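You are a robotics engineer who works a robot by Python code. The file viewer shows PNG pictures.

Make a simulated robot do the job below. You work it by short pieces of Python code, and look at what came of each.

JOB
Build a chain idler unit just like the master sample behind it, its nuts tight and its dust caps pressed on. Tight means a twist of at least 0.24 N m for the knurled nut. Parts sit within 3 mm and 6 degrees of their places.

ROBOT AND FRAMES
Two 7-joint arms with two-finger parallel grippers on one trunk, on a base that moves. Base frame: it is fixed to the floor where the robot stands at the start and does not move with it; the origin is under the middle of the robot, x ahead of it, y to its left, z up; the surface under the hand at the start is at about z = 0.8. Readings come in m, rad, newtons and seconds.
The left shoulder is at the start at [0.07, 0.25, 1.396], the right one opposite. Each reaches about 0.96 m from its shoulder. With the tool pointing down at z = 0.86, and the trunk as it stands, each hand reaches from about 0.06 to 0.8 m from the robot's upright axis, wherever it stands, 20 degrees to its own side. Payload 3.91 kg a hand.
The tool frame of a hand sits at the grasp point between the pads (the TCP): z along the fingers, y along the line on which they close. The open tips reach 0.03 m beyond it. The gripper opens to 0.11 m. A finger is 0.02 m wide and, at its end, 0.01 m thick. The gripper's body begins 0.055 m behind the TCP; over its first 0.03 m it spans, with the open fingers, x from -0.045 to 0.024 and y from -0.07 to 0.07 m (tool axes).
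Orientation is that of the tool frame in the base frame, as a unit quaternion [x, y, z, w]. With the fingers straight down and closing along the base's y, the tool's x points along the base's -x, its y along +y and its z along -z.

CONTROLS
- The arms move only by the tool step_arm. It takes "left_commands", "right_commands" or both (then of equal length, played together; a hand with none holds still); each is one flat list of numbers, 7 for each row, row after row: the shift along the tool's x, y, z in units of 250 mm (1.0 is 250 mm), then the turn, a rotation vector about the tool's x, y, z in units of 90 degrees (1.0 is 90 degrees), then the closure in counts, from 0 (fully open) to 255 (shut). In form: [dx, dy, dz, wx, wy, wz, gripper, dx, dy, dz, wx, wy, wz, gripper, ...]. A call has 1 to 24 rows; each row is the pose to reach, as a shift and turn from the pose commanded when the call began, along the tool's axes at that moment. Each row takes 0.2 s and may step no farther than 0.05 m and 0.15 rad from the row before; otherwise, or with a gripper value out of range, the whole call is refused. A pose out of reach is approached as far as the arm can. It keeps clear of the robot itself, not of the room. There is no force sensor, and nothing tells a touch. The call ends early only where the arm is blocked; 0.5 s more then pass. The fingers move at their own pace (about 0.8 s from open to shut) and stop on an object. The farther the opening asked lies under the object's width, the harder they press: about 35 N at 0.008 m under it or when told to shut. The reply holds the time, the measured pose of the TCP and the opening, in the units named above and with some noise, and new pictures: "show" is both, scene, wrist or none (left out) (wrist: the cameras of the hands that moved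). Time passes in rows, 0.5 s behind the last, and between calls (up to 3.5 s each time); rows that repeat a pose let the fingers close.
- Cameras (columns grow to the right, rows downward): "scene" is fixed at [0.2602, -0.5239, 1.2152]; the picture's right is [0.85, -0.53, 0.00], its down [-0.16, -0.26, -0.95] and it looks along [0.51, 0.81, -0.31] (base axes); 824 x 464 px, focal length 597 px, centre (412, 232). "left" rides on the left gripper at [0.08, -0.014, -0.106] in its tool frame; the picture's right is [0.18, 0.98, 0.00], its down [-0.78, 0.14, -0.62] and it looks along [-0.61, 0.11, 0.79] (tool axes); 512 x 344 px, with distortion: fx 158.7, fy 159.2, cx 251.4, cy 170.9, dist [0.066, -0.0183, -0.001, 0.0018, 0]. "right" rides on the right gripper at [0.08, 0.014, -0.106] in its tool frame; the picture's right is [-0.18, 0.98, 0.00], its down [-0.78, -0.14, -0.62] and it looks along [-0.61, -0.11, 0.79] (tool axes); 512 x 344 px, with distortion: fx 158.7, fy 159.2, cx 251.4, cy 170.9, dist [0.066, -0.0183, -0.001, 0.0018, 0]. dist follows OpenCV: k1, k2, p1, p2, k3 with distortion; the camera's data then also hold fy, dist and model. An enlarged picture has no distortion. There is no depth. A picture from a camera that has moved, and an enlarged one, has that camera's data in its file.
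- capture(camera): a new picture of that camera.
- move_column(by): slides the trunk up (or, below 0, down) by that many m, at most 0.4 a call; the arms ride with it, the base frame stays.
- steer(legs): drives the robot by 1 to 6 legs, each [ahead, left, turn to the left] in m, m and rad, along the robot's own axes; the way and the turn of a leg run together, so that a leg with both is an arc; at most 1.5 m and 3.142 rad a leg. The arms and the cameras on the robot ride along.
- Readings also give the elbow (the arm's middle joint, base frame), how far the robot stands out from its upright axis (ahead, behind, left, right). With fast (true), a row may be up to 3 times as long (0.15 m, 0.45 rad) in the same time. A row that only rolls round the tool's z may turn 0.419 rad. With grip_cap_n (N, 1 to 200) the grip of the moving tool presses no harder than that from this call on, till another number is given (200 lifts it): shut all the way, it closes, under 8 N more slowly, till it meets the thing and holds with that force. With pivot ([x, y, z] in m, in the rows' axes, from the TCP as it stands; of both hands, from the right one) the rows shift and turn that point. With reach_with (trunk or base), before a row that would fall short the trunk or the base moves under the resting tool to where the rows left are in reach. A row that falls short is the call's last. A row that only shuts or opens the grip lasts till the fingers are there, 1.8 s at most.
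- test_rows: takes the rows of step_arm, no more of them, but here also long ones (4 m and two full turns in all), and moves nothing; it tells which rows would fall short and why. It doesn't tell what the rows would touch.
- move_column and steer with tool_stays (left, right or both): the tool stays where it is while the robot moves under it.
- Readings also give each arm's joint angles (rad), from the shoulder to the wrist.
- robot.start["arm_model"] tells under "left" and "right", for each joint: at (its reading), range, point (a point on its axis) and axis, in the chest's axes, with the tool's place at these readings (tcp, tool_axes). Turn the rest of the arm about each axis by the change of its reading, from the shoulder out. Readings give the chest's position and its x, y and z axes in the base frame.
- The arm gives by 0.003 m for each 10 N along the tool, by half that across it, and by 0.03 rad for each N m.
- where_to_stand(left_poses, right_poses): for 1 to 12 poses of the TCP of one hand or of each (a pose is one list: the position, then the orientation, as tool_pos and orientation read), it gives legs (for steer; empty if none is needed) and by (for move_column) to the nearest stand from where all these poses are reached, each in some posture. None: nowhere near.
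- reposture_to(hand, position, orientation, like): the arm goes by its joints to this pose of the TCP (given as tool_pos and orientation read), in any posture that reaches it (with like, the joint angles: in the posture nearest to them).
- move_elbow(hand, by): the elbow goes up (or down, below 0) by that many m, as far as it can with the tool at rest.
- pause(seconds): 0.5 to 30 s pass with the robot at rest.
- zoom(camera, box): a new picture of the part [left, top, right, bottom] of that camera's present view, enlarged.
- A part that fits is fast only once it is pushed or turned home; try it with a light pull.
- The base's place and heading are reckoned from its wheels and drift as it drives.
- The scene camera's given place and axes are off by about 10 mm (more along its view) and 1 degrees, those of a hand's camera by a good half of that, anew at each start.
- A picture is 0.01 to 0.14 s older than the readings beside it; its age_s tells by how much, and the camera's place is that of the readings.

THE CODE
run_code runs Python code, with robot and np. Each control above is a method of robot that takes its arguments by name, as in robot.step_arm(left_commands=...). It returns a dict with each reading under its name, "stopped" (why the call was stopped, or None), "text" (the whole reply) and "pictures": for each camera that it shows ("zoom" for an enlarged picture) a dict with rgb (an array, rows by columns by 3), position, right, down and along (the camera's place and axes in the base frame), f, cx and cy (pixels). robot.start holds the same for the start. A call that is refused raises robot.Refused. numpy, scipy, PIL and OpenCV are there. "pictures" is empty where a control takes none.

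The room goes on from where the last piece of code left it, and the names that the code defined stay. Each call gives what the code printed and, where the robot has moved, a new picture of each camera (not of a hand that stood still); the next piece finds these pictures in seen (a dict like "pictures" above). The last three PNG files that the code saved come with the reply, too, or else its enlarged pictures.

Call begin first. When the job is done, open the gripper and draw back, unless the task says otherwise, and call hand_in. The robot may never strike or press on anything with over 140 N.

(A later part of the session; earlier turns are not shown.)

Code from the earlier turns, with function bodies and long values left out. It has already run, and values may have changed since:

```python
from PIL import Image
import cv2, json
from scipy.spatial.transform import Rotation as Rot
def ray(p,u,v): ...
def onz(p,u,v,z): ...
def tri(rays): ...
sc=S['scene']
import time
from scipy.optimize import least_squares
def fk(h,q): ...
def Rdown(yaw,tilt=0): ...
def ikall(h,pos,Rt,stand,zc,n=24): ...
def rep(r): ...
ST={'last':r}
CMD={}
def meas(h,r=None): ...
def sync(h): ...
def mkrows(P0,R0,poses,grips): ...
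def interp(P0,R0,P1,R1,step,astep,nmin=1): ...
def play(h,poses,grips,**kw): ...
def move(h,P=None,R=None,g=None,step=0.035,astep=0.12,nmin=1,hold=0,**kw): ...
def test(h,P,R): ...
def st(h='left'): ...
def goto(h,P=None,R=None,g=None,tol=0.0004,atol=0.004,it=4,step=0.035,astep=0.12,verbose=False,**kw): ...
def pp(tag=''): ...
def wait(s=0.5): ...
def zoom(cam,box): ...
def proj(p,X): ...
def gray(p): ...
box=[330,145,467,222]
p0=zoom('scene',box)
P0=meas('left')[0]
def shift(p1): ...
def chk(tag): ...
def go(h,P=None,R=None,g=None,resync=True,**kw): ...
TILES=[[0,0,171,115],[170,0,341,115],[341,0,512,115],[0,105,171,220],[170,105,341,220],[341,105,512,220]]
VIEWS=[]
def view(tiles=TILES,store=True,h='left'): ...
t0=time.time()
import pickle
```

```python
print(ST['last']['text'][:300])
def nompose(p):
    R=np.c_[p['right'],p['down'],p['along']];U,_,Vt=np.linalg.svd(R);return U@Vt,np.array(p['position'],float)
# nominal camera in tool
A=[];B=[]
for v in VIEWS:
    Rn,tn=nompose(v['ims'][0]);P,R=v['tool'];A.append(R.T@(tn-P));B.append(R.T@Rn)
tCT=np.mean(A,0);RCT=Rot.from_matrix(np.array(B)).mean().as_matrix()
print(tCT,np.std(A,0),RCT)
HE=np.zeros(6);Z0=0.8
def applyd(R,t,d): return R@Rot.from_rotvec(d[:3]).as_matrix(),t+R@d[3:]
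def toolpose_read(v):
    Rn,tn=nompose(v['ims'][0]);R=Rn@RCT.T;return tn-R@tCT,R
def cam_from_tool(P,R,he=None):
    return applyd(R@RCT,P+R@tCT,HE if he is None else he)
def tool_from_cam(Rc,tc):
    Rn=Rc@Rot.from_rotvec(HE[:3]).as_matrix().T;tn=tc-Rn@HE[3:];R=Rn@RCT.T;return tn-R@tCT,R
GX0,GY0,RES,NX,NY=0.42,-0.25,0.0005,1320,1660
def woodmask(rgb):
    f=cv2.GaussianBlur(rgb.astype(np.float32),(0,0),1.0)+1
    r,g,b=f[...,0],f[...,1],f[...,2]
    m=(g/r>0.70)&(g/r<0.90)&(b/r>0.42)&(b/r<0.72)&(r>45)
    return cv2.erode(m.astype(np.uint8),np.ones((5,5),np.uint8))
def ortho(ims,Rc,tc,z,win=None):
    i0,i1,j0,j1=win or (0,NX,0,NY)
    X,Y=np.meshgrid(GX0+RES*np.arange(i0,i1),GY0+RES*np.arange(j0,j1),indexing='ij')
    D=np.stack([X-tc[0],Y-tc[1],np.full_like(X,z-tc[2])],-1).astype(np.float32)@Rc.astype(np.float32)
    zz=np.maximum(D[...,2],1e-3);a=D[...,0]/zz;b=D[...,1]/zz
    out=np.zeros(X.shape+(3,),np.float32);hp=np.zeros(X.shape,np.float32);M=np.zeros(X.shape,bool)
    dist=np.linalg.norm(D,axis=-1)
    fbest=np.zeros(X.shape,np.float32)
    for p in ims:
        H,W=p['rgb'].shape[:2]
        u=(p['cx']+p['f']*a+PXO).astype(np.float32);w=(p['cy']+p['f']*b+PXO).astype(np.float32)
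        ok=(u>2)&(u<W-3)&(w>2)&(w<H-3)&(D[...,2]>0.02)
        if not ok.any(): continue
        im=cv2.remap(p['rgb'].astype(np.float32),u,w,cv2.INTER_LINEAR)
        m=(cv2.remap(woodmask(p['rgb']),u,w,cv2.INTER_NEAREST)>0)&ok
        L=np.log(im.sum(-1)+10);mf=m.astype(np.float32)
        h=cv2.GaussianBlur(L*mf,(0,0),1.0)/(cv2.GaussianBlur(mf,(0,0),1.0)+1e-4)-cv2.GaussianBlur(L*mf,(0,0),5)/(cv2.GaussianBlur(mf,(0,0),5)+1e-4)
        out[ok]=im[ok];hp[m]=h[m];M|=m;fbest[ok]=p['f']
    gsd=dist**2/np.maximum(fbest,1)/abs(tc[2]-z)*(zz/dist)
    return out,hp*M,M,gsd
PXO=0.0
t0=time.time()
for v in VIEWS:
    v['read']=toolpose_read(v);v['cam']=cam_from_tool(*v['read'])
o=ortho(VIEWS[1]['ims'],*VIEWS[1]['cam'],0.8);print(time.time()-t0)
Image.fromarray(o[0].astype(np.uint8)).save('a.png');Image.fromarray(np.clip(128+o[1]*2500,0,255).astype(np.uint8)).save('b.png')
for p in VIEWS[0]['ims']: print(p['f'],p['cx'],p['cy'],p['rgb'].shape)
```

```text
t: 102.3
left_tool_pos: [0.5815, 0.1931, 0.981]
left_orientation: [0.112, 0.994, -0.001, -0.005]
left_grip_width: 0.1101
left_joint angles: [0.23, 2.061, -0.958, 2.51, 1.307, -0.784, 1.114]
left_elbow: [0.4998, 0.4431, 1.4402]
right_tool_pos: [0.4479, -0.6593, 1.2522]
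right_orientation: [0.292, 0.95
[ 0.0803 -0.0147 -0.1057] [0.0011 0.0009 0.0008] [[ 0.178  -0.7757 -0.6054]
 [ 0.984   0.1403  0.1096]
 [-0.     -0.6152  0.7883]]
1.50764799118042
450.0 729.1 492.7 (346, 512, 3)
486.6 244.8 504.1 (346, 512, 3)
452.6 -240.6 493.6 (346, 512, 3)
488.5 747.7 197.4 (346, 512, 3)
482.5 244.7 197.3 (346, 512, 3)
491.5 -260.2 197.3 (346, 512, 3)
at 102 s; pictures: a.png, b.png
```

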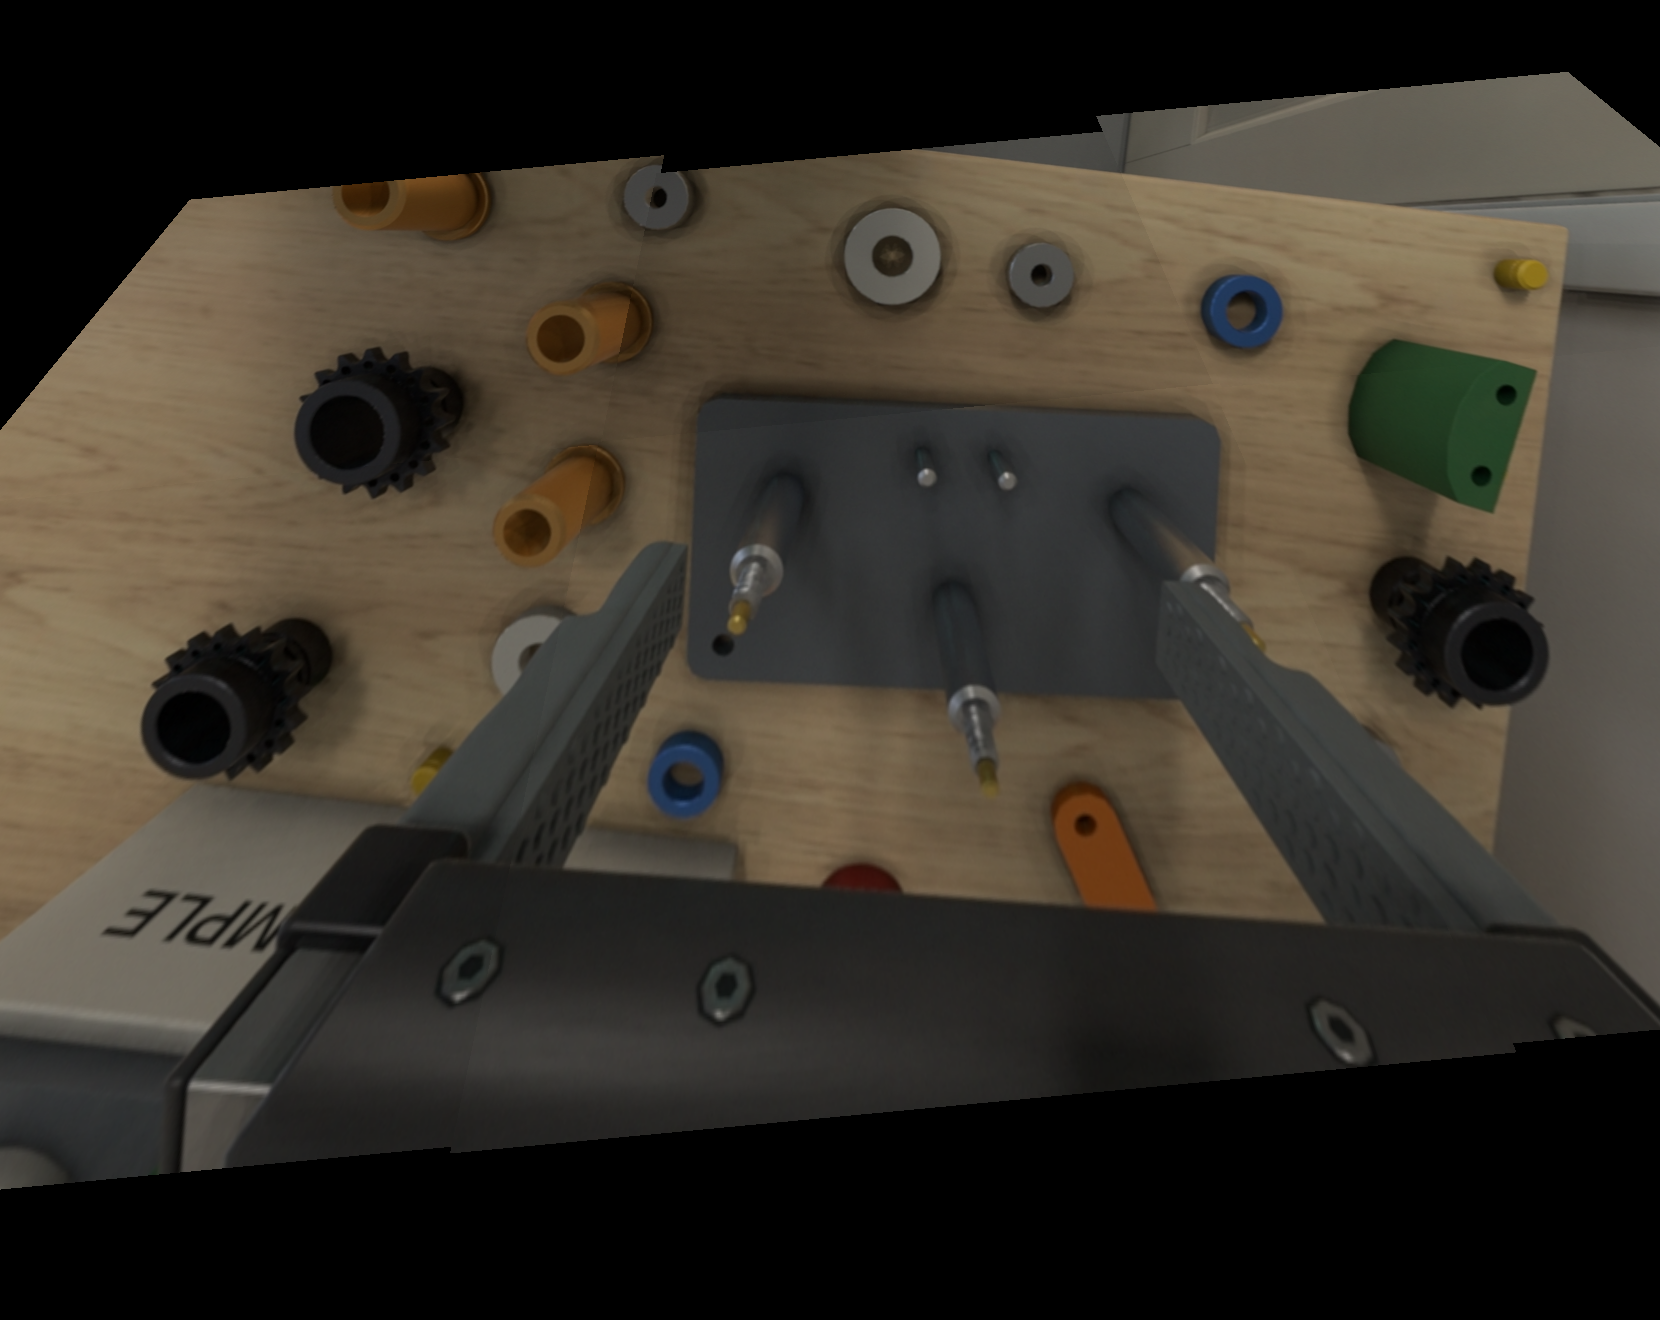

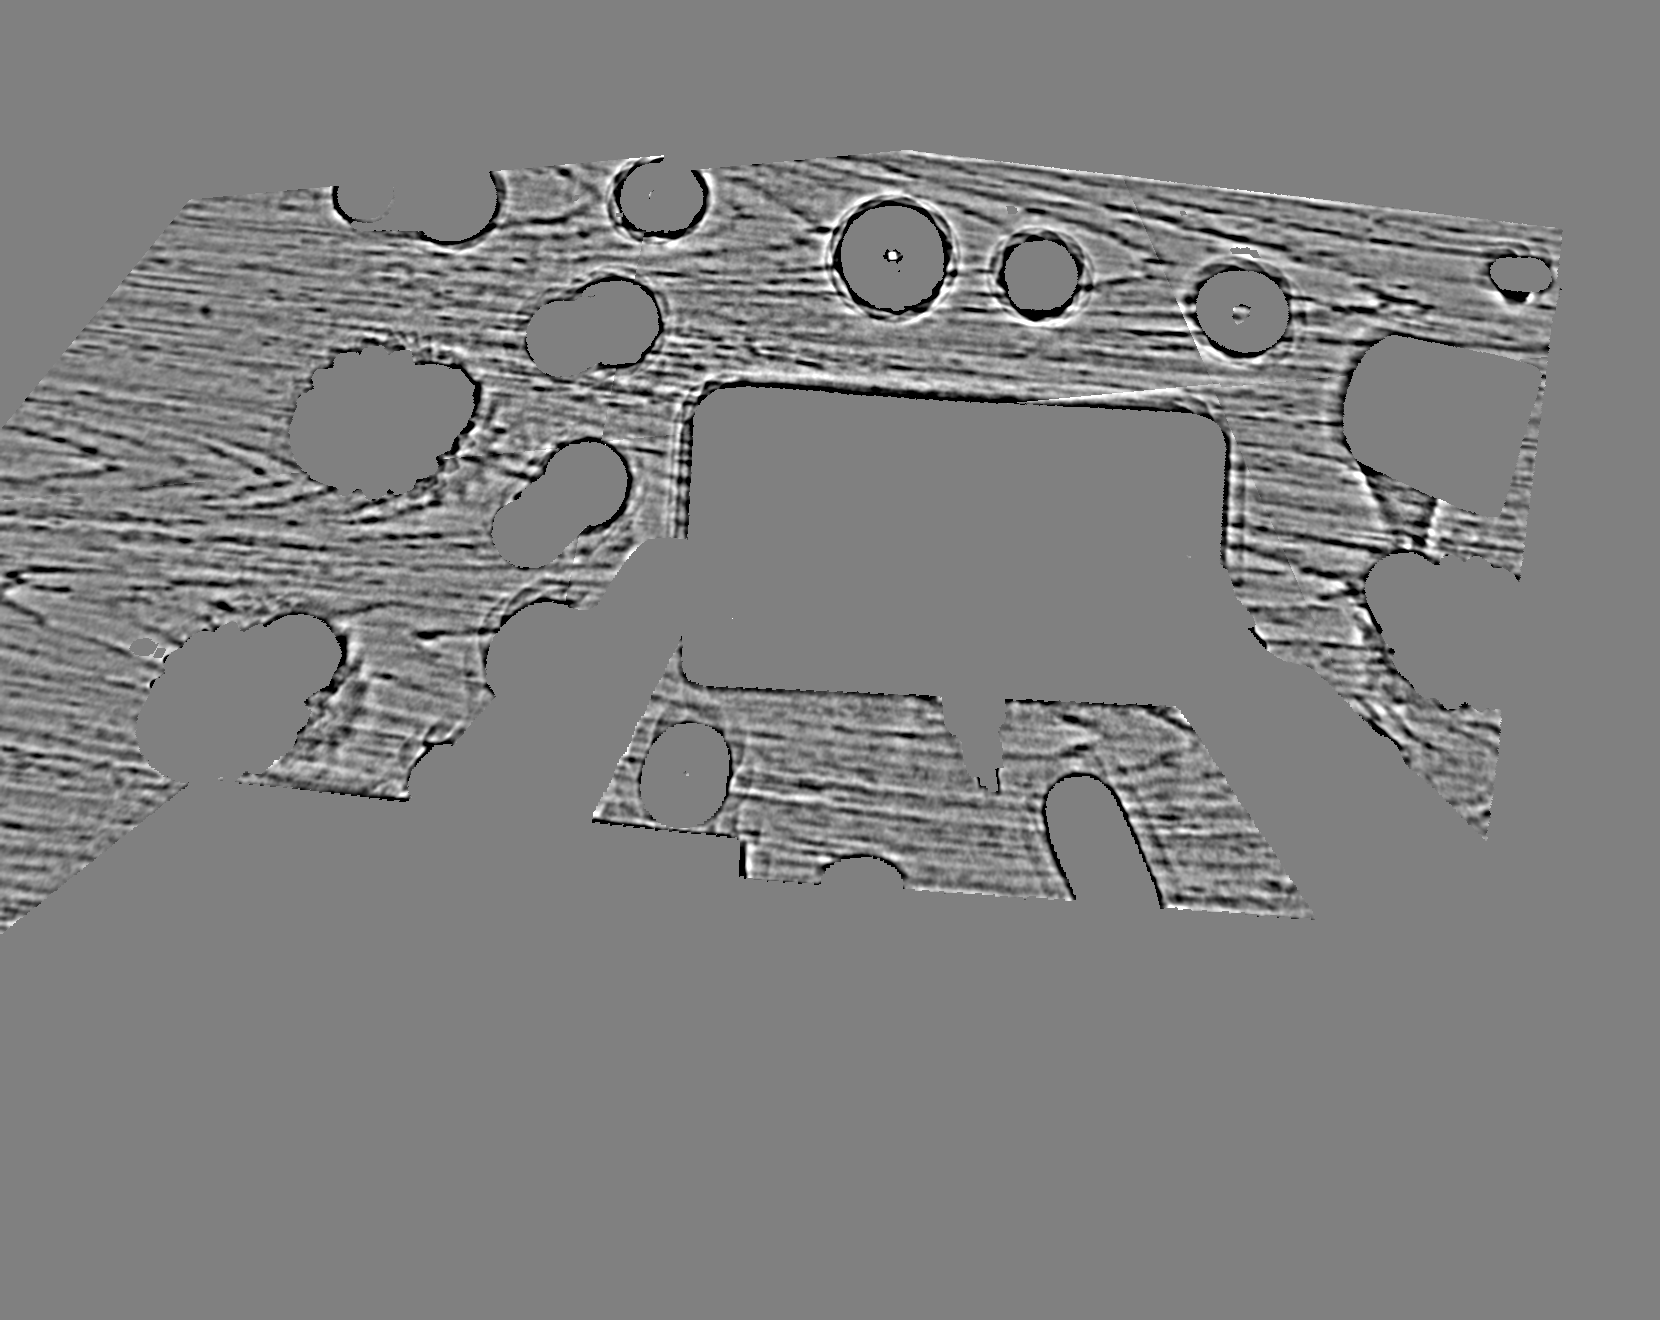

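```python
PXO=-0.5
KER=cv2.getStructuringElement(cv2.MORPH_ELLIPSE,(15,15))
def prep(v,z,win=None):
    o,hp,M,gsd=ortho(v['ims'],*v['cam'],z,win)
    M=cv2.erode(M.astype(np.uint8),KER)>0
    M&=gsd<0.0016
    return dict(rgb=o.astype(np.uint8),hp=np.clip(hp,-0.06,0.06)*M,M=M,gsd=gsd)
def match(A,MA,B,MB,i,j,hs,sr,ib=None,jb=None,minfill=0.6):
    ib=i if ib is None else ib;jb=j if jb is None else jb
    if ib-hs-sr<0 or jb-hs-sr<0 or ib+hs+sr>B.shape[0] or jb+hs+sr>B.shape[1]: return None
    T=A[i-hs:i+hs,j-hs:j+hs];mT=MA[i-hs:i+hs,j-hs:j+hs].astype(np.float32)
    W=B[ib-hs-sr:ib+hs+sr,jb-hs-sr:jb+hs+sr];mW=MB[ib-hs-sr:ib+hs+sr,jb-hs-sr:jb+hs+sr].astype(np.float32)
    cc=lambda a,b:cv2.matchTemplate(np.ascontiguousarray(a),np.ascontiguousarray(b),cv2.TM_CCORR)
    n=cc(mW,mT);res=cc(W,T)/np.sqrt(np.maximum(cc(W*W,mT)*cc(mW,T*T),1e-12))
    res[n<minfill*4*hs*hs]=-1
    y,x=np.unravel_index(np.argmax(res),res.shape);mx=res[y,x]
    if mx<0.6 or y in(0,2*sr) or x in (0,2*sr): return None
    r=res[y-1:y+2,x-1:x+2].astype(float)
    if r.min()<-0.9: return None
    g=np.array([r[2,1]-r[0,1],r[1,2]-r[1,0]])/2
    H=-np.array([[r[2,1]-2*r[1,1]+r[0,1],(r[2,2]-r[2,0]-r[0,2]+r[0,0])/4],[0,r[1,2]-2*r[1,1]+r[1,0]]]);H[1,0]=H[0,1]
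    if np.linalg.eigvalsh(H)[0]<2e-3: return None
    d=np.linalg.solve(H,g)
    if abs(d).max()>1.2: return None
    info=H/max(1-mx,0.03)*12   # 1/px^2
    return np.array([y-sr,x-sr])+d,mx,np.linalg.cholesky(info).T
def w2(i,j,z): return np.array([GX0+RES*i,GY0+RES*j,z])
def campt(cam,X): 
    d=cam[0].T@(X-cam[1]);return d/np.linalg.norm(d)
def collect(sr,hs=24,stride=36):
    O=[prep(v,Z0) for v in VIEWS];obs=[]
    for i in range(hs+sr,NX-hs-sr,stride):
        for j in range(hs+sr,NY-hs-sr,stride):
            c=[k for k,o in enumerate(O) if o['M'][i-hs:i+hs,j-hs:j+hs].mean()>0.7]
            if len(c)<2: continue
            c.sort(key=lambda k:O[k]['gsd'][i,j]/O[k]['M'][i-hs:i+hs,j-hs:j+hs].mean()**2)
            for a_i,a in enumerate(c[:2]):
              for b in c[a_i+1:]:
                m=match(O[a]['hp'],O[a]['M'],O[b]['hp'],O[b]['M'],i,j,hs,sr,minfill=0.55)
                if m is None: continue
                obs.append((a,b,campt(VIEWS[a]['cam'],w2(i,j,Z0)),campt(VIEWS[b]['cam'],w2(i+m[0][0],j+m[0][1],Z0)),m[2],m[1]))
    return O,obs
def bp(R,t,d,z):
    D=np.einsum('nij,nj->ni',R,d);return (t+D*((z-t[:,2])/D[:,2])[:,None])[:,:2]
for v in VIEWS:
    P1,R1=toolpose_read(v);P2,R2=v['tool']
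    v['read']=((P1+P2)/2,Rot.from_matrix(np.array([R1,R2])).mean().as_matrix());v['d']=np.zeros(6)
    v['cam']=cam_from_tool(*v['read'])
print('rot diff',np.std([Rot.from_matrix(toolpose_read(v)[1]@v['tool'][1].T).as_rotvec() for v in VIEWS],0))
def BA(obs,fs):
    global HE,Z0
    a=np.array([o[0] for o in obs]);b=np.array([o[1] for o in obs]);da=np.array([o[2] for o in obs]);db=np.array([o[3] for o in obs]);Wm=np.array([o[4] for o in obs])
    n=len(VIEWS)
    def cams(x):
        Rs=[];ts=[]
        for k,v in enumerate(VIEWS):
            d=x[7+6*k:13+6*k];P,R=v['read']
            Rc,tc=cam_from_tool(P+d[3:],Rot.from_rotvec(d[:3]).as_matrix()@R,x[:6]);Rs.append(Rc);ts.append(tc)
        return np.array(Rs),np.array(ts)
    def res(x):
        Rs,ts=cams(x);e=(bp(Rs[a],ts[a],da,x[6])-bp(Rs[b],ts[b],db,x[6]))/RES
        return np.einsum('nij,nj->ni',Wm,e),e
    x=np.r_[HE,Z0,np.concatenate([v['d'] for v in VIEWS])]
    pw=np.r_[[1/0.012]*3,[1/0.006]*3,0,np.tile([1/0.003]*3+[1/0.0007]*3,n)]
    for it in range(10):
        r,e=res(x);w=1/np.sqrt(1+(r**2).sum(1)/fs**2)
        J=np.stack([((res(x+1e-6*np.eye(len(x))[k])[0]-r)*w[:,None]).ravel()/1e-6 for k in range(len(x))],1)
        Hh=J.T@J*0.3+np.diag(pw**2);dx=-np.linalg.solve(Hh,0.3*J.T@(r*w[:,None]).ravel()+pw**2*x);x=x+dx
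    r,e=res(x)
    HE=x[:6];Z0=x[6];Rs,ts=cams(x)
    for k,v in enumerate(VIEWS): v['d']=x[7+6*k:13+6*k];v['cam']=(Rs[k],ts[k])
    print(len(obs),'med |e| mm',np.median(abs(e),0)*RES*1000,'med r',np.median(np.linalg.norm(r,axis=1)),'HE',HE,'Z0',Z0,'sd',np.sqrt(np.diag(np.linalg.inv(Hh)))[:7])
    print('pose dev std',np.std([v['d'] for v in VIEWS],0))
t0=time.time()
O,obs=collect(24,stride=48);print(time.time()-t0)
BA(obs,3);print(time.time()-t0)
```

```text
rot diff [0.0015 0.0014 0.0019]
27.326470375061035
4676 med |e| mm [0.0585 0.1514] med r 0.924232624912032 HE [-0.0055  0.0007  0.0077 -0.0025  0.0005 -0.0093] Z0 0.7999628604683072 sd [0.0007 0.0009 0.0011 0.0004 0.0006 0.0008 0.001 ]
pose dev std [0.0009 0.0008 0.0008 0.0005 0.0004 0.0005]
28.536559581756592
at 102 s; pictures: none, as the robot has not moved
```

```python
O,obs=collect(5,stride=36);BA(obs,2)
for v in VIEWS: print((v['d']*1000).round(1))
O=[prep(v,Z0) for v in VIEWS]
Wt=[o['M']/np.maximum(o['gsd'],3e-4)**3 for o in O]
MAP=(sum(o['hp']*w for o,w in zip(O,Wt))/(sum(Wt)+1e-9)).astype(np.float32);MAPM=sum(o['M'].astype(int) for o in O)>=1
Image.fromarray(np.clip(128+MAP*2500,0,255).astype(np.uint8)).save('b.png')
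# near-nadir colour mosaic
X,Y=np.meshgrid(GX0+RES*np.arange(NX),GY0+RES*np.arange(NY),indexing='ij')
best=np.full(X.shape,1e9);mos=np.zeros(X.shape+(3,),np.uint8)
for v,o in zip(VIEWS,O):
    Rc,tc=v['cam'];D=np.stack([X-tc[0],Y-tc[1],np.full_like(X,Z0-tc[2])],-1)@Rc
    ok=(o['rgb'].sum(-1)>0)&(D[...,1]/D[...,2]<-0.26)
    d=np.hypot(X-tc[0],Y-tc[1]);m=ok&(d<best);best[m]=d[m];mos[m]=o['rgb'][m]
mos=np.clip(mos.astype(float)*1.4,0,255).astype(np.uint8)
for x in np.arange(0.45,1.06,0.05): 
    i=int((x-GX0)/RES);cv2.line(mos,(0,i),(25,i),(255,255,0),1);cv2.putText(mos,'%.2f'%x,(28,i+5),0,0.6,(255,255,0),1)
for y in np.arange(-0.2,0.56,0.05):
    j=int((y-GY0)/RES);cv2.line(mos,(j,0),(j,25),(255,255,0),1);cv2.putText(mos,'%.2f'%y,(j-20,45),0,0.6,(255,255,0),1)
Image.fromarray(mos).save('a.png')
pickle.dump((VIEWS,HE,Z0,MAP,MAPM),open('views.pkl','wb'))
```

```text
8965 med |e| mm [0.0529 0.1365] med r 0.8485143977738352 HE [-0.0055  0.0005  0.0078 -0.0025  0.0005 -0.0092] Z0 0.8000323051341647 sd [0.0007 0.0009 0.0011 0.0004 0.0006 0.0008 0.001 ]
pose dev std [0.0009 0.0008 0.0008 0.0005 0.0004 0.0005]
[-1.  -0.2  0.2  0.5  0.   0.8]
[-1.8 -0.1  0.3  1.3 -0.   0. ]
[-0.5  0.5 -0.6 -0.3  0.3 -0. ]
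[ 1.4 -0.6  0.4  0.3  1.   0.5]
[-0.1  1.5  0.8 -0.2  0.7  0.1]
[ 1.  -0.1 -1.1 -0.2 -0.  -1.2]
[-0.2 -1.9  0.9  0.5 -0.2  0.2]
[-0.9  0.1 -0.  -0.5 -0.1 -0.1]
[-1.4  0.4 -0.1 -0.4 -0.9 -0.5]
[ 0.1 -0.5  0.5 -0.8 -0.2 -0.5]
[-0.3 -2.1  0.5 -0.4 -0.5  0.4]
[-1.4  0.2 -0.3 -0.1 -0.2  0.6]
[ 0.2 -1.  -0.9  0.6 -0.1  1.1]
[-0.  -0.3  0.1 -0.3 -0.   0.3]
[-0.4 -0.6  0.6 -0.2  0.1  0.5]
[ 0.7  0.7  0.9 -0.2  0.6 -0.2]
[-1.9  0.7 -1.  -0.6 -0.5 -0.9]
[ 0.8  0.4  1.7  0.4 -0.3 -0.3]
[ 1.  -0.5 -1.3  0.3  0.6 -0.4]
[ 0.8  0.4 -0.8 -0.1 -0.1 -0.1]
[-0.9 -0.6 -1.7  0.3 -0.1 -0.1]
at 102 s; pictures: b.png, a.png
```

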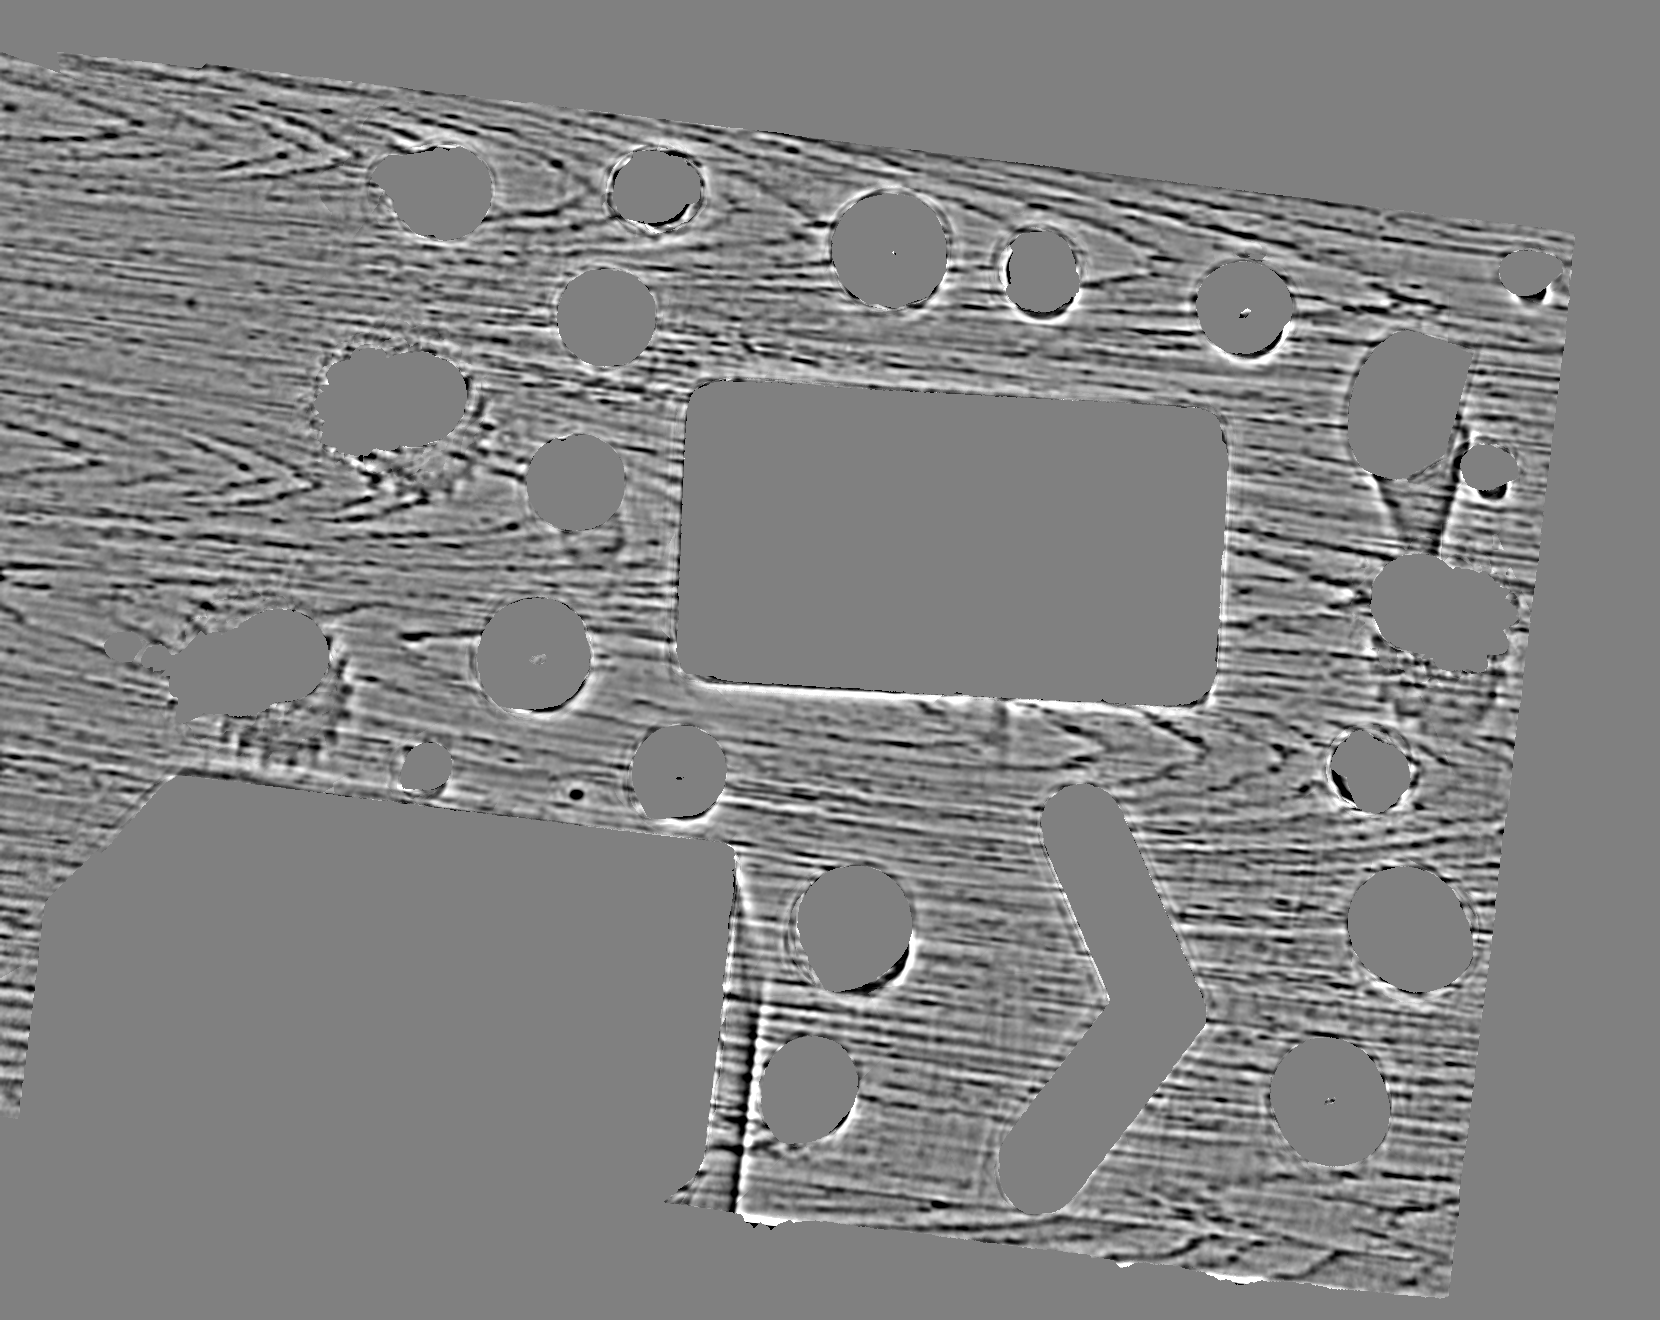

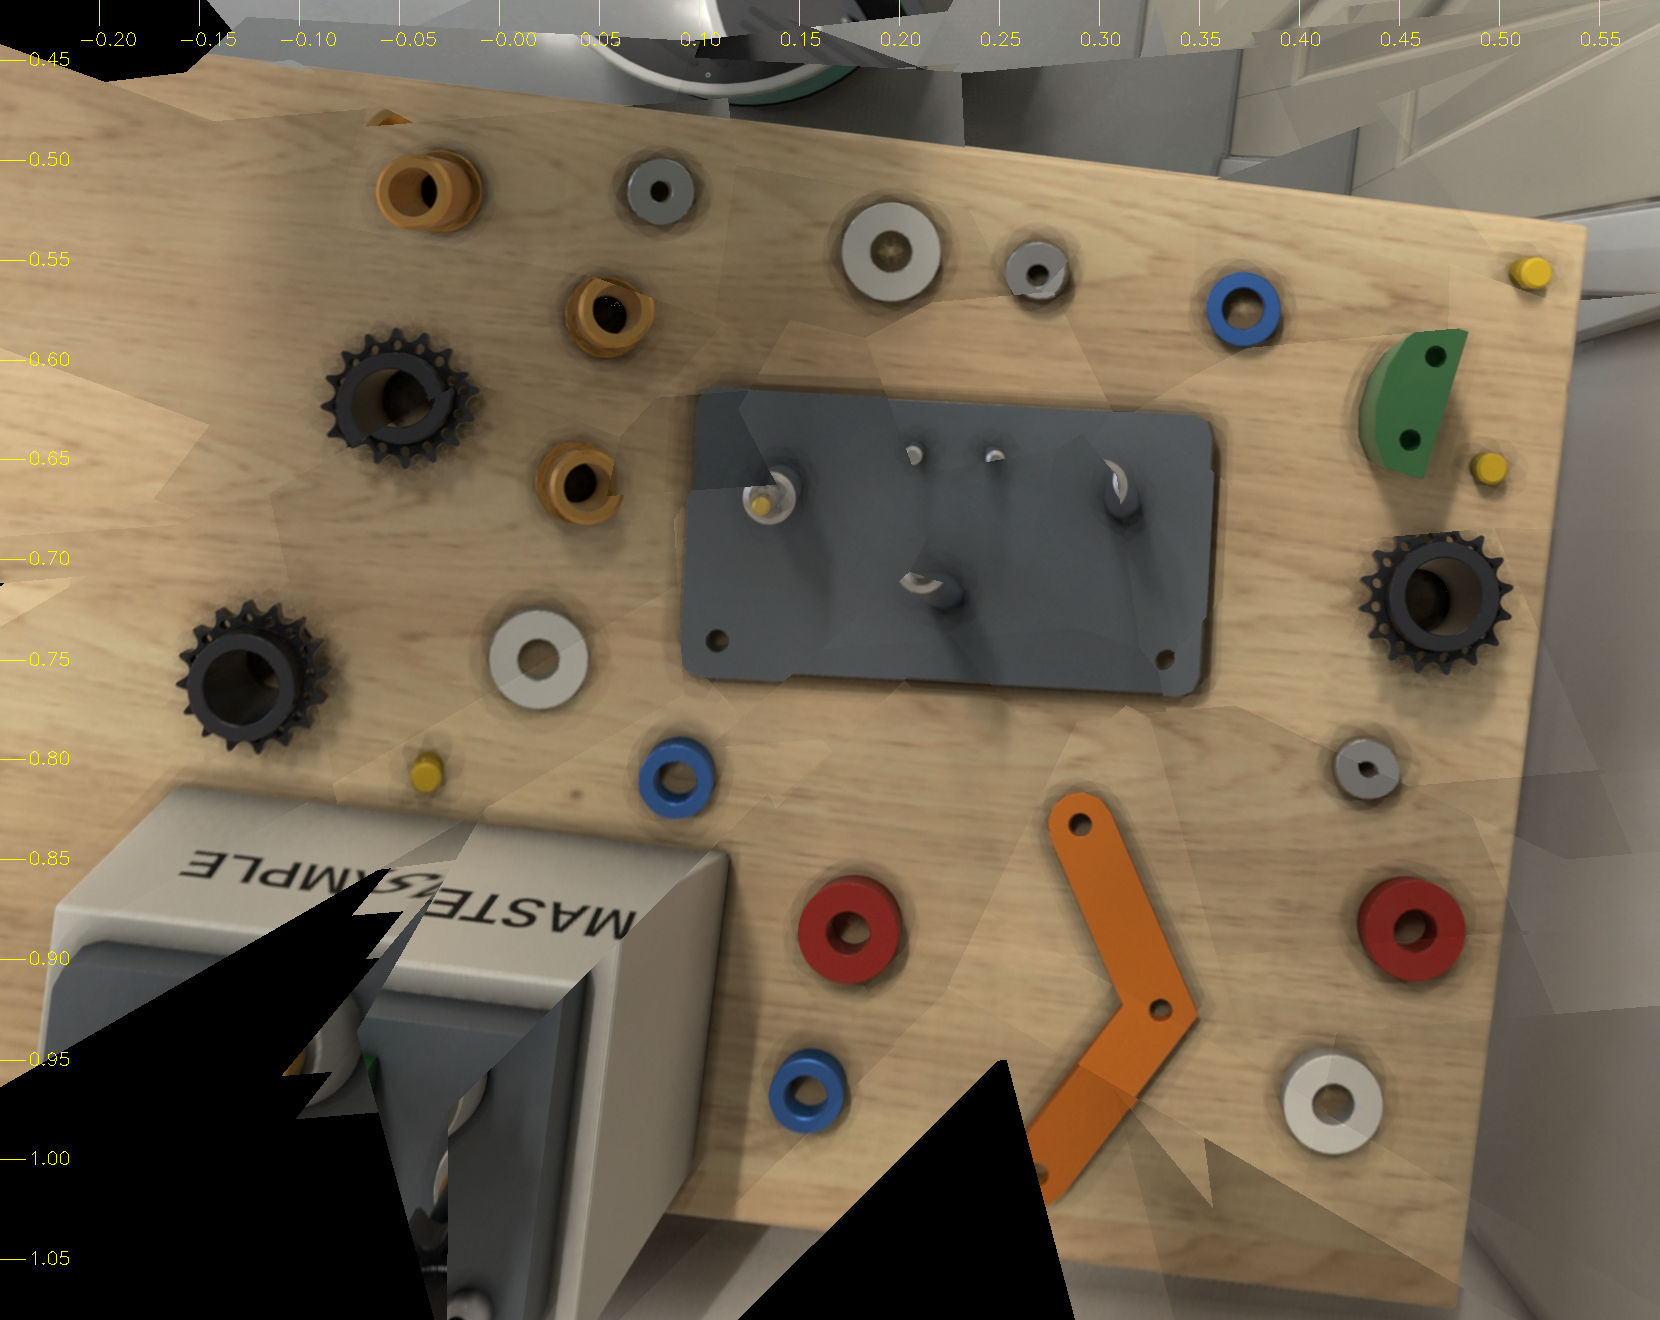

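```python
MAPM=cv2.erode(MAPM.astype(np.uint8),np.ones((9,9),np.uint8))>0;MAP=MAP*MAPM
def localize(v,sr=(8,3),hs=20,stride=24,win=None,sig=(0.004,0.002),verbose=False):
    c0=v['cam'];x=np.zeros(6)
    def cam(x): return Rot.from_rotvec(x[:3]).as_matrix()@c0[0],c0[1]+x[3:]
    if win is None: win=(0,NX,0,NY)
    i0,i1,j0,j1=win
    for s in sr:
        v['cam']=cam(x);o=prep(v,Z0,win);obs=[]
        for i in range(hs,i1-i0-hs,stride):
            for j in range(hs,j1-j0-hs,stride):
                if o['M'][i-hs:i+hs,j-hs:j+hs].mean()<0.6: continue
                m=match(o['hp'],o['M'],MAP,MAPM,i,j,hs,s,i+i0,j+j0,minfill=0.5)
                if m is None: continue
                obs.append((campt(v['cam'],w2(i+i0,j+j0,Z0)),w2(i+i0+m[0][0],j+j0+m[0][1],Z0)[:2],m[2]*min(1,0.0006/o['gsd'][i,j])))
        if len(obs)<5: 
            v['loc']=(len(obs),None,None);print('localize: few matches',len(obs));return v
        d=np.array([o[0] for o in obs]);Xm=np.array([o[1] for o in obs]);Wm=np.array([o[2] for o in obs])
        def res(x):
            R,t=cam(x);D=d@R.T;e=((t+D*((Z0-t[2])/D[:,2])[:,None])[:,:2]-Xm)/RES
            return np.einsum('nij,nj->ni',Wm,e)
        pw=np.r_[[1/sig[0]]*3,[1/sig[1]]*3]
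        for it in range(15):
            r=res(x);w=1/np.sqrt(1+(r**2).sum(1)/(2+max(0,8-it*2))**2)
            J=np.stack([((res(x+1e-6*np.eye(6)[k])-r)*w[:,None]).ravel()/1e-6 for k in range(6)],1)
            Hh=0.5*J.T@J+np.diag(pw**2);x=x-np.linalg.solve(Hh,0.5*J.T@(r*w[:,None]).ravel()+pw**2*x)
    v['cam']=cam(x);v['loc']=(len(obs),round(float(np.median(np.linalg.norm(res(x),axis=1))),2),(np.sqrt(np.diag(np.linalg.inv(Hh)))*1000).round(2),(x*1000).round(1))
    if verbose: print(v['loc'])
    return v
r=robot.move_column(by=0.10);ST['last']=r;sync('left');sync('right');st()
SV=dict(ims=[zoom('scene',[x,y,x+165,y+93]) for (x,y) in [(225,225),(380,225),(235,305),(390,305),(280,371),(435,371),(590,371)]])
SV['cam']=nompose(SV['ims'][0])
# coarse start from hand-picked points
pts=np.array([[0.5565,0.5150,0.807],[0.5155,0.0803,0.811],[0.5458,0.1955,0.808],[0.9715,0.4165,0.808],[0.7495,0.0192,0.808],[0.5742,0.3715,0.811]])
uv=np.array([[245,268.5],[324,375.5],[309,334],[453.5,241.5],[497.5,346],[282.5,289]])
def f(x):
    R,t=applyd(*nompose(sc),x);D=(pts-t)@R;return np.r_[(np.c_[412+596.6*D[:,0]/D[:,2],232+596.6*D[:,1]/D[:,2]]-uv).ravel(),x[:3]/0.02,x[3:]/0.012]
s=least_squares(f,np.zeros(6));print(s.x,s.fun.round(1))
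SV['cam']=applyd(*nompose(sc),s.x)
localize(SV,sr=(16,6,3),sig=(0.02,0.02),verbose=True)
SCAM=SV['cam'];print(SCAM)
```

```text
left t 104.1 pos [0.5816 0.1925 1.0812] err mm [0. 0. 0.] rot err [0. 0. 0.] w 0.1101 q [0.236, 2.061, -0.96, 2.512, 1.309, -0.787, 1.112] elb [0.5057, 0.441, 1.5331] chest z 1.3645
[ 0.0009  0.0137  0.0136 -0.0011  0.0091 -0.013 ] [ 0.1 -0.5 -0.2 -0.6  0.   1.2  0.2 -0.2  0.2  0.1 -0.2 -0.1  0.   0.7  0.7 -0.1  0.8 -1.1]
(936, 0.46, array([0.03, 0.04, 0.04, 0.03, 0.04, 0.04]), array([-1.9, -0.9,  0.9,  1.4,  4. ,  0.2]))
(array([[ 0.8387, -0.1721,  0.5167],
       [-0.5446, -0.2529,  0.7997],
       [-0.0069, -0.9521, -0.3058]]), array([ 0.2526, -0.5321,  1.2106]))
at 104 s; pictures: scene, right, left, 303_zoom.png, 304_zoom.png, 305_zoom.png
```

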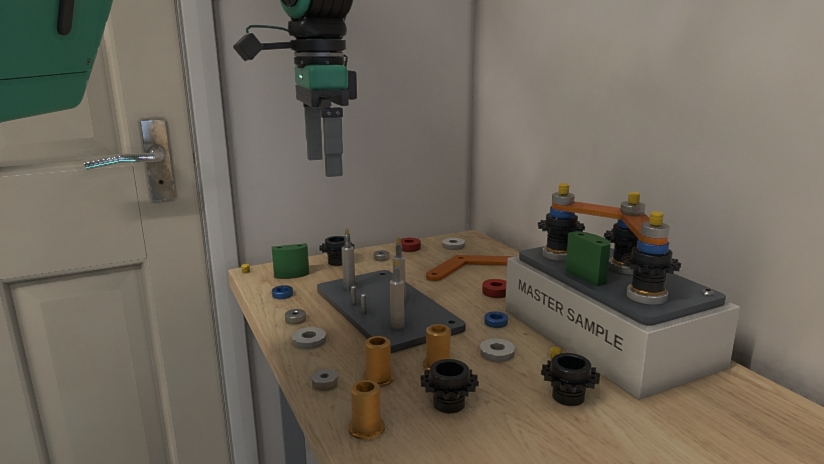

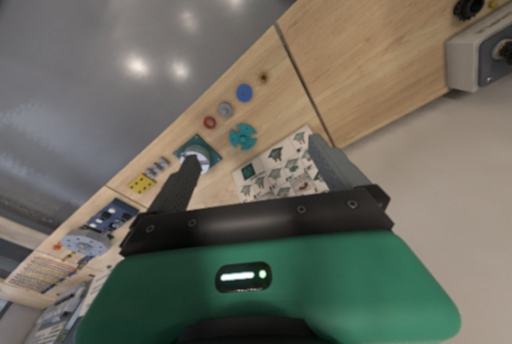

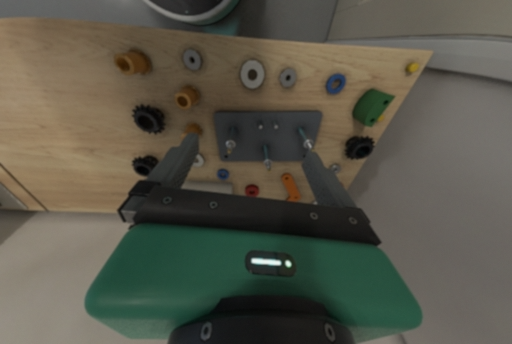

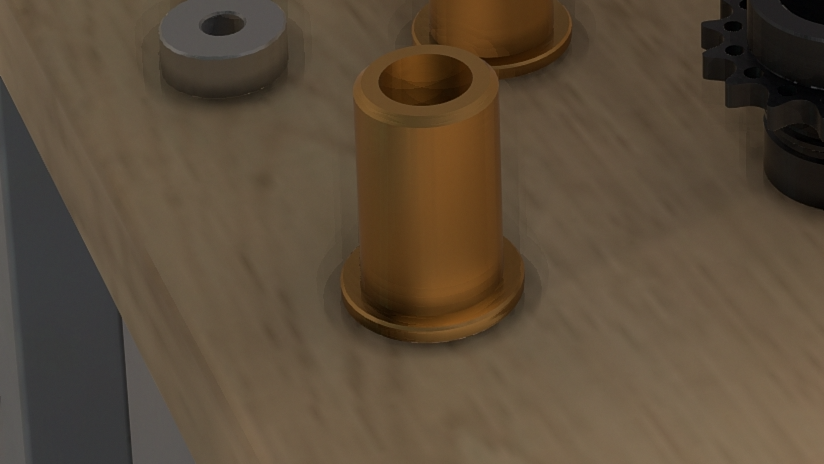

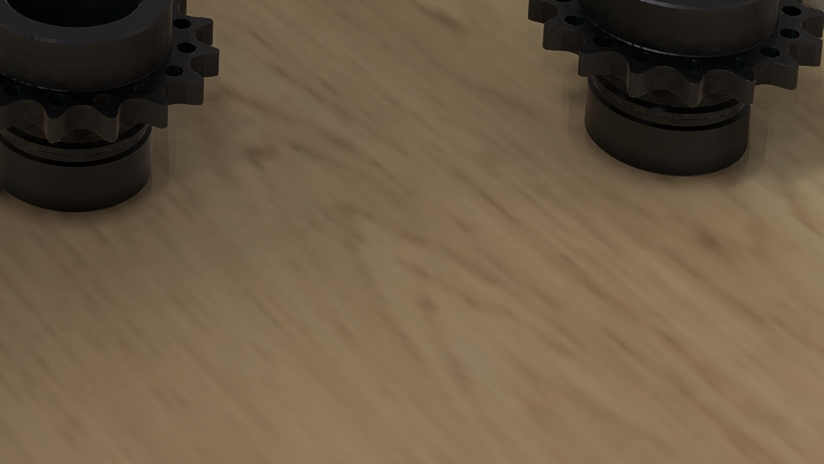

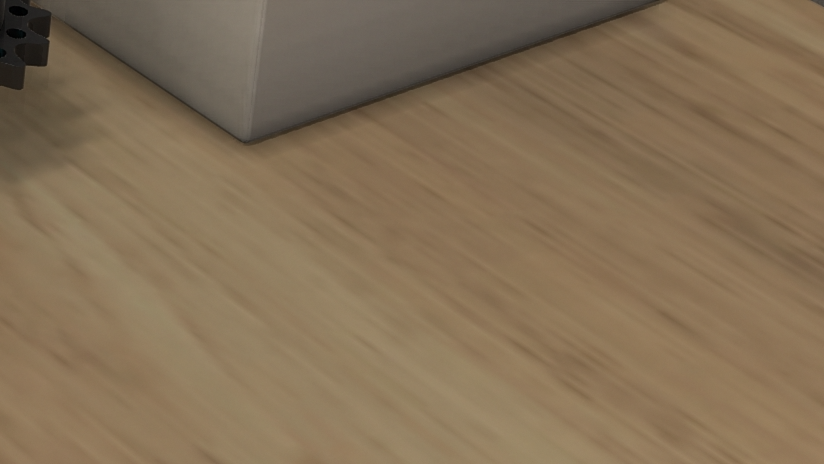

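```python
def pj(p,cam,X):
    D=(np.atleast_2d(X)-cam[1])@cam[0]
    return np.c_[p['cx']+PXO+p['f']*D[:,0]/D[:,2],p['cy']+PXO+p['f']*D[:,1]/D[:,2]],D[:,2]
def pray(p,cam,u,v):
    d=cam[0]@np.array([(u-PXO-p['cx'])/p['f'],(v-PXO-p['cy'])/p['f'],1]);return cam[1],d/np.linalg.norm(d)
def ponz(p,cam,u,v,z):
    o,d=pray(p,cam,u,v);return o+d*(z-o[2])/d[2]
def edges(v,c,r,search,n=48,minc=6,angs=None,ax=None):
    out=[];th=np.linspace(0,2*np.pi,n,endpoint=False) if angs is None else angs
    e1,e2=(np.array([1.,0,0]),np.array([0,1.,0])) if ax is None else ax
    U=np.outer(np.cos(th),e1)+np.outer(np.sin(th),e2)
    rr=np.linspace(-search,search,31)
    for p in v['ims']:
        H,W=p['rgb'].shape[:2]
        X=c+U[:,None,:]*(r+rr)[None,:,None]
        uv,z=pj(p,v['cam'],X.reshape(-1,3))
        if z.min()<0.02: continue
        uv=uv.reshape(len(th),31,2);ok=((uv[...,0]>1)&(uv[...,0]<W-2)&(uv[...,1]>1)&(uv[...,1]<H-2)).all(1)
        if not ok.any(): continue
        if 'fl' not in p: p['fl']=cv2.GaussianBlur(p['rgb'].astype(np.float32),(0,0),0.7)
        S_=cv2.remap(p['fl'],uv[...,0].astype(np.float32),uv[...,1].astype(np.float32),cv2.INTER_CUBIC)
        G=np.linalg.norm(S_[:,4:]-S_[:,:-4],axis=-1)
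        for k in np.where(ok)[0]:
            m=np.argmax(G[k]);pl=np.linalg.norm(uv[k,4]-uv[k,0])
            if m in(0,26) or G[k,m]/max(pl,0.3)<minc*0.3: continue
            lo=G[k,max(0,m-3):m+4];ii=np.arange(max(0,m-3),min(27,m+4));ww=np.maximum(lo-0.8*G[k,m],0)
            mm=(ii*ww).sum()/ww.sum()+2
            Xe=c+U[k]*(r+np.interp(mm,np.arange(31),rr));d=Xe-v['cam'][1]
            out.append(np.r_[v['cam'][1],d/np.linalg.norm(d),2*search/30*4/pl])
    return out
def fitcirc(views,c,r,free='xyzr',search=(0.002,0.001,0.0007),maxd=0.5,**kw):
    x=np.r_[c,r].astype(float);idx=['xyzr'.index(k) for k in free]
    for s in search:
        E=[e for v in views if (np.linalg.norm(v['cam'][1]-x[:3])<maxd or v.get('scene')) for e in edges(v,x[:3],x[3],s,**kw)]
        if len(E)<8: return x,None
        E=np.array(E);sg=np.maximum(E[:,6],0.0002)*0.35
        def f(y):
            xx=x.copy();xx[idx]=y
            Pn=E[:,:3]+E[:,3:6]*((xx[2]-E[:,2])/E[:,5])[:,None]
            return (np.hypot(Pn[:,0]-xx[0],Pn[:,1]-xx[1])-xx[3])/sg
        for fs in (3,1):
            so=least_squares(f,x[idx],loss='cauchy',f_scale=fs,x_scale=0.001);x[idx]=so.x
    return x,(len(E),round(float(np.mean(abs(so.fun)<1.5)),2))
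SV['scene']=True
SV['ims']+=[zoom('scene',[x,y,x+137,y+77]) for (x,y) in [(320,220),(330,265),(410,225)]]
def g2(u,v): return [GX0+RES*v,GY0+RES*u]
init=dict(wash1=(g2(891,251),0.808,0.0095,0.0235),wash2=(g2(539,659),0.808,0.0095,0.0235),wash3=(g2(1332,1102),0.808,0.0095,0.0235),
 nut1=(g2(660,191),0.811,0.0045,0.0155),nut2=(g2(1038,272),0.811,0.0045,0.0155),nut3=(g2(1368,768),0.811,0.0045,0.0155),
 blue1=(g2(1243,309),0.811,0.0095,0.017),blue2=(g2(678,777),0.811,0.0095,0.017),blue3=(g2(810,1090),0.811,0.0095,0.017),
 strapA=(g2(1080,823),0.808,0.0055,None),strapB=(g2(1160,1008),0.808,0.0055,None),strapC=(g2(1037,1172),0.808,0.0055,None),
 holeR=(g2(717,640),0.81,0.005,None),holeL=(g2(1165,657),0.81,0.005,None))
FIT={}
for n,(c,z,ri,ro) in init.items():
    x,q=fitcirc(VIEWS+[SV],c+[z],ri,search=(0.003,0.0015,0.001,0.0007));FIT[n]=x;print(n,'in',x,q,end=' ')
    if ro: print('out',*fitcirc(VIEWS+[SV],x[:3],ro))
    else: print()
```

```text
wash1 in [0.5454 0.1951 0.8095 0.0102] (611, 0.84) out [0.5454 0.1951 0.8095 0.0239] (607, 0.84)
wash2 in [0.7467 0.0187 0.8095 0.0102] (815, 0.84) out [0.7467 0.0187 0.8095 0.0239] (873, 0.83)
wash3 in [0.9672 0.4133 0.8096 0.0101] (453, 0.83) out [0.9671 0.4133 0.8096 0.0239] (450, 0.84)
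nut1 in [0.5155 0.0789 0.8115 0.0053] (519, 0.7) out [0.5156 0.079  0.8114 0.0159] (498, 0.75)
nut2 in [0.5549 0.2687 0.8118 0.0054] (595, 0.71) out [0.555  0.2686 0.8116 0.0158] (586, 0.66)
nut3 in [0.8032 0.4312 0.8116 0.0052] (713, 0.81) out [0.8031 0.4311 0.8115 0.0159] (683, 0.81)
blue1 in [0.5736 0.3708 0.8104 0.0102] (688, 0.74) out [0.5737 0.3708 0.8104 0.0179] (709, 0.8)
blue2 in [0.8056 0.0899 0.8105 0.0102] (828, 0.81) out [0.8056 0.0899 0.8103 0.0179] (837, 0.81)
blue3 in [0.9613 0.1556 0.8106 0.0101] (381, 0.85) out [0.9614 0.1555 0.8099 0.018 ] (417, 0.88)
strapA in [0.8319 0.2907 0.8079 0.0056] (1066, 0.86) 
strapB in [0.9222 0.3298 0.8079 0.0056] (708, 0.89) 
strapC in [1.0025 0.2693 0.8089 0.0051] (201, 0.75) 
holeR in [0.7368 0.1104 0.8119 0.0054] (995, 0.82) 
holeL in [0.7484 0.3336 0.8119 0.0054] (1083, 0.87)
at 104 s; pictures: 307_zoom.png, 308_zoom.png, 309_zoom.png
```

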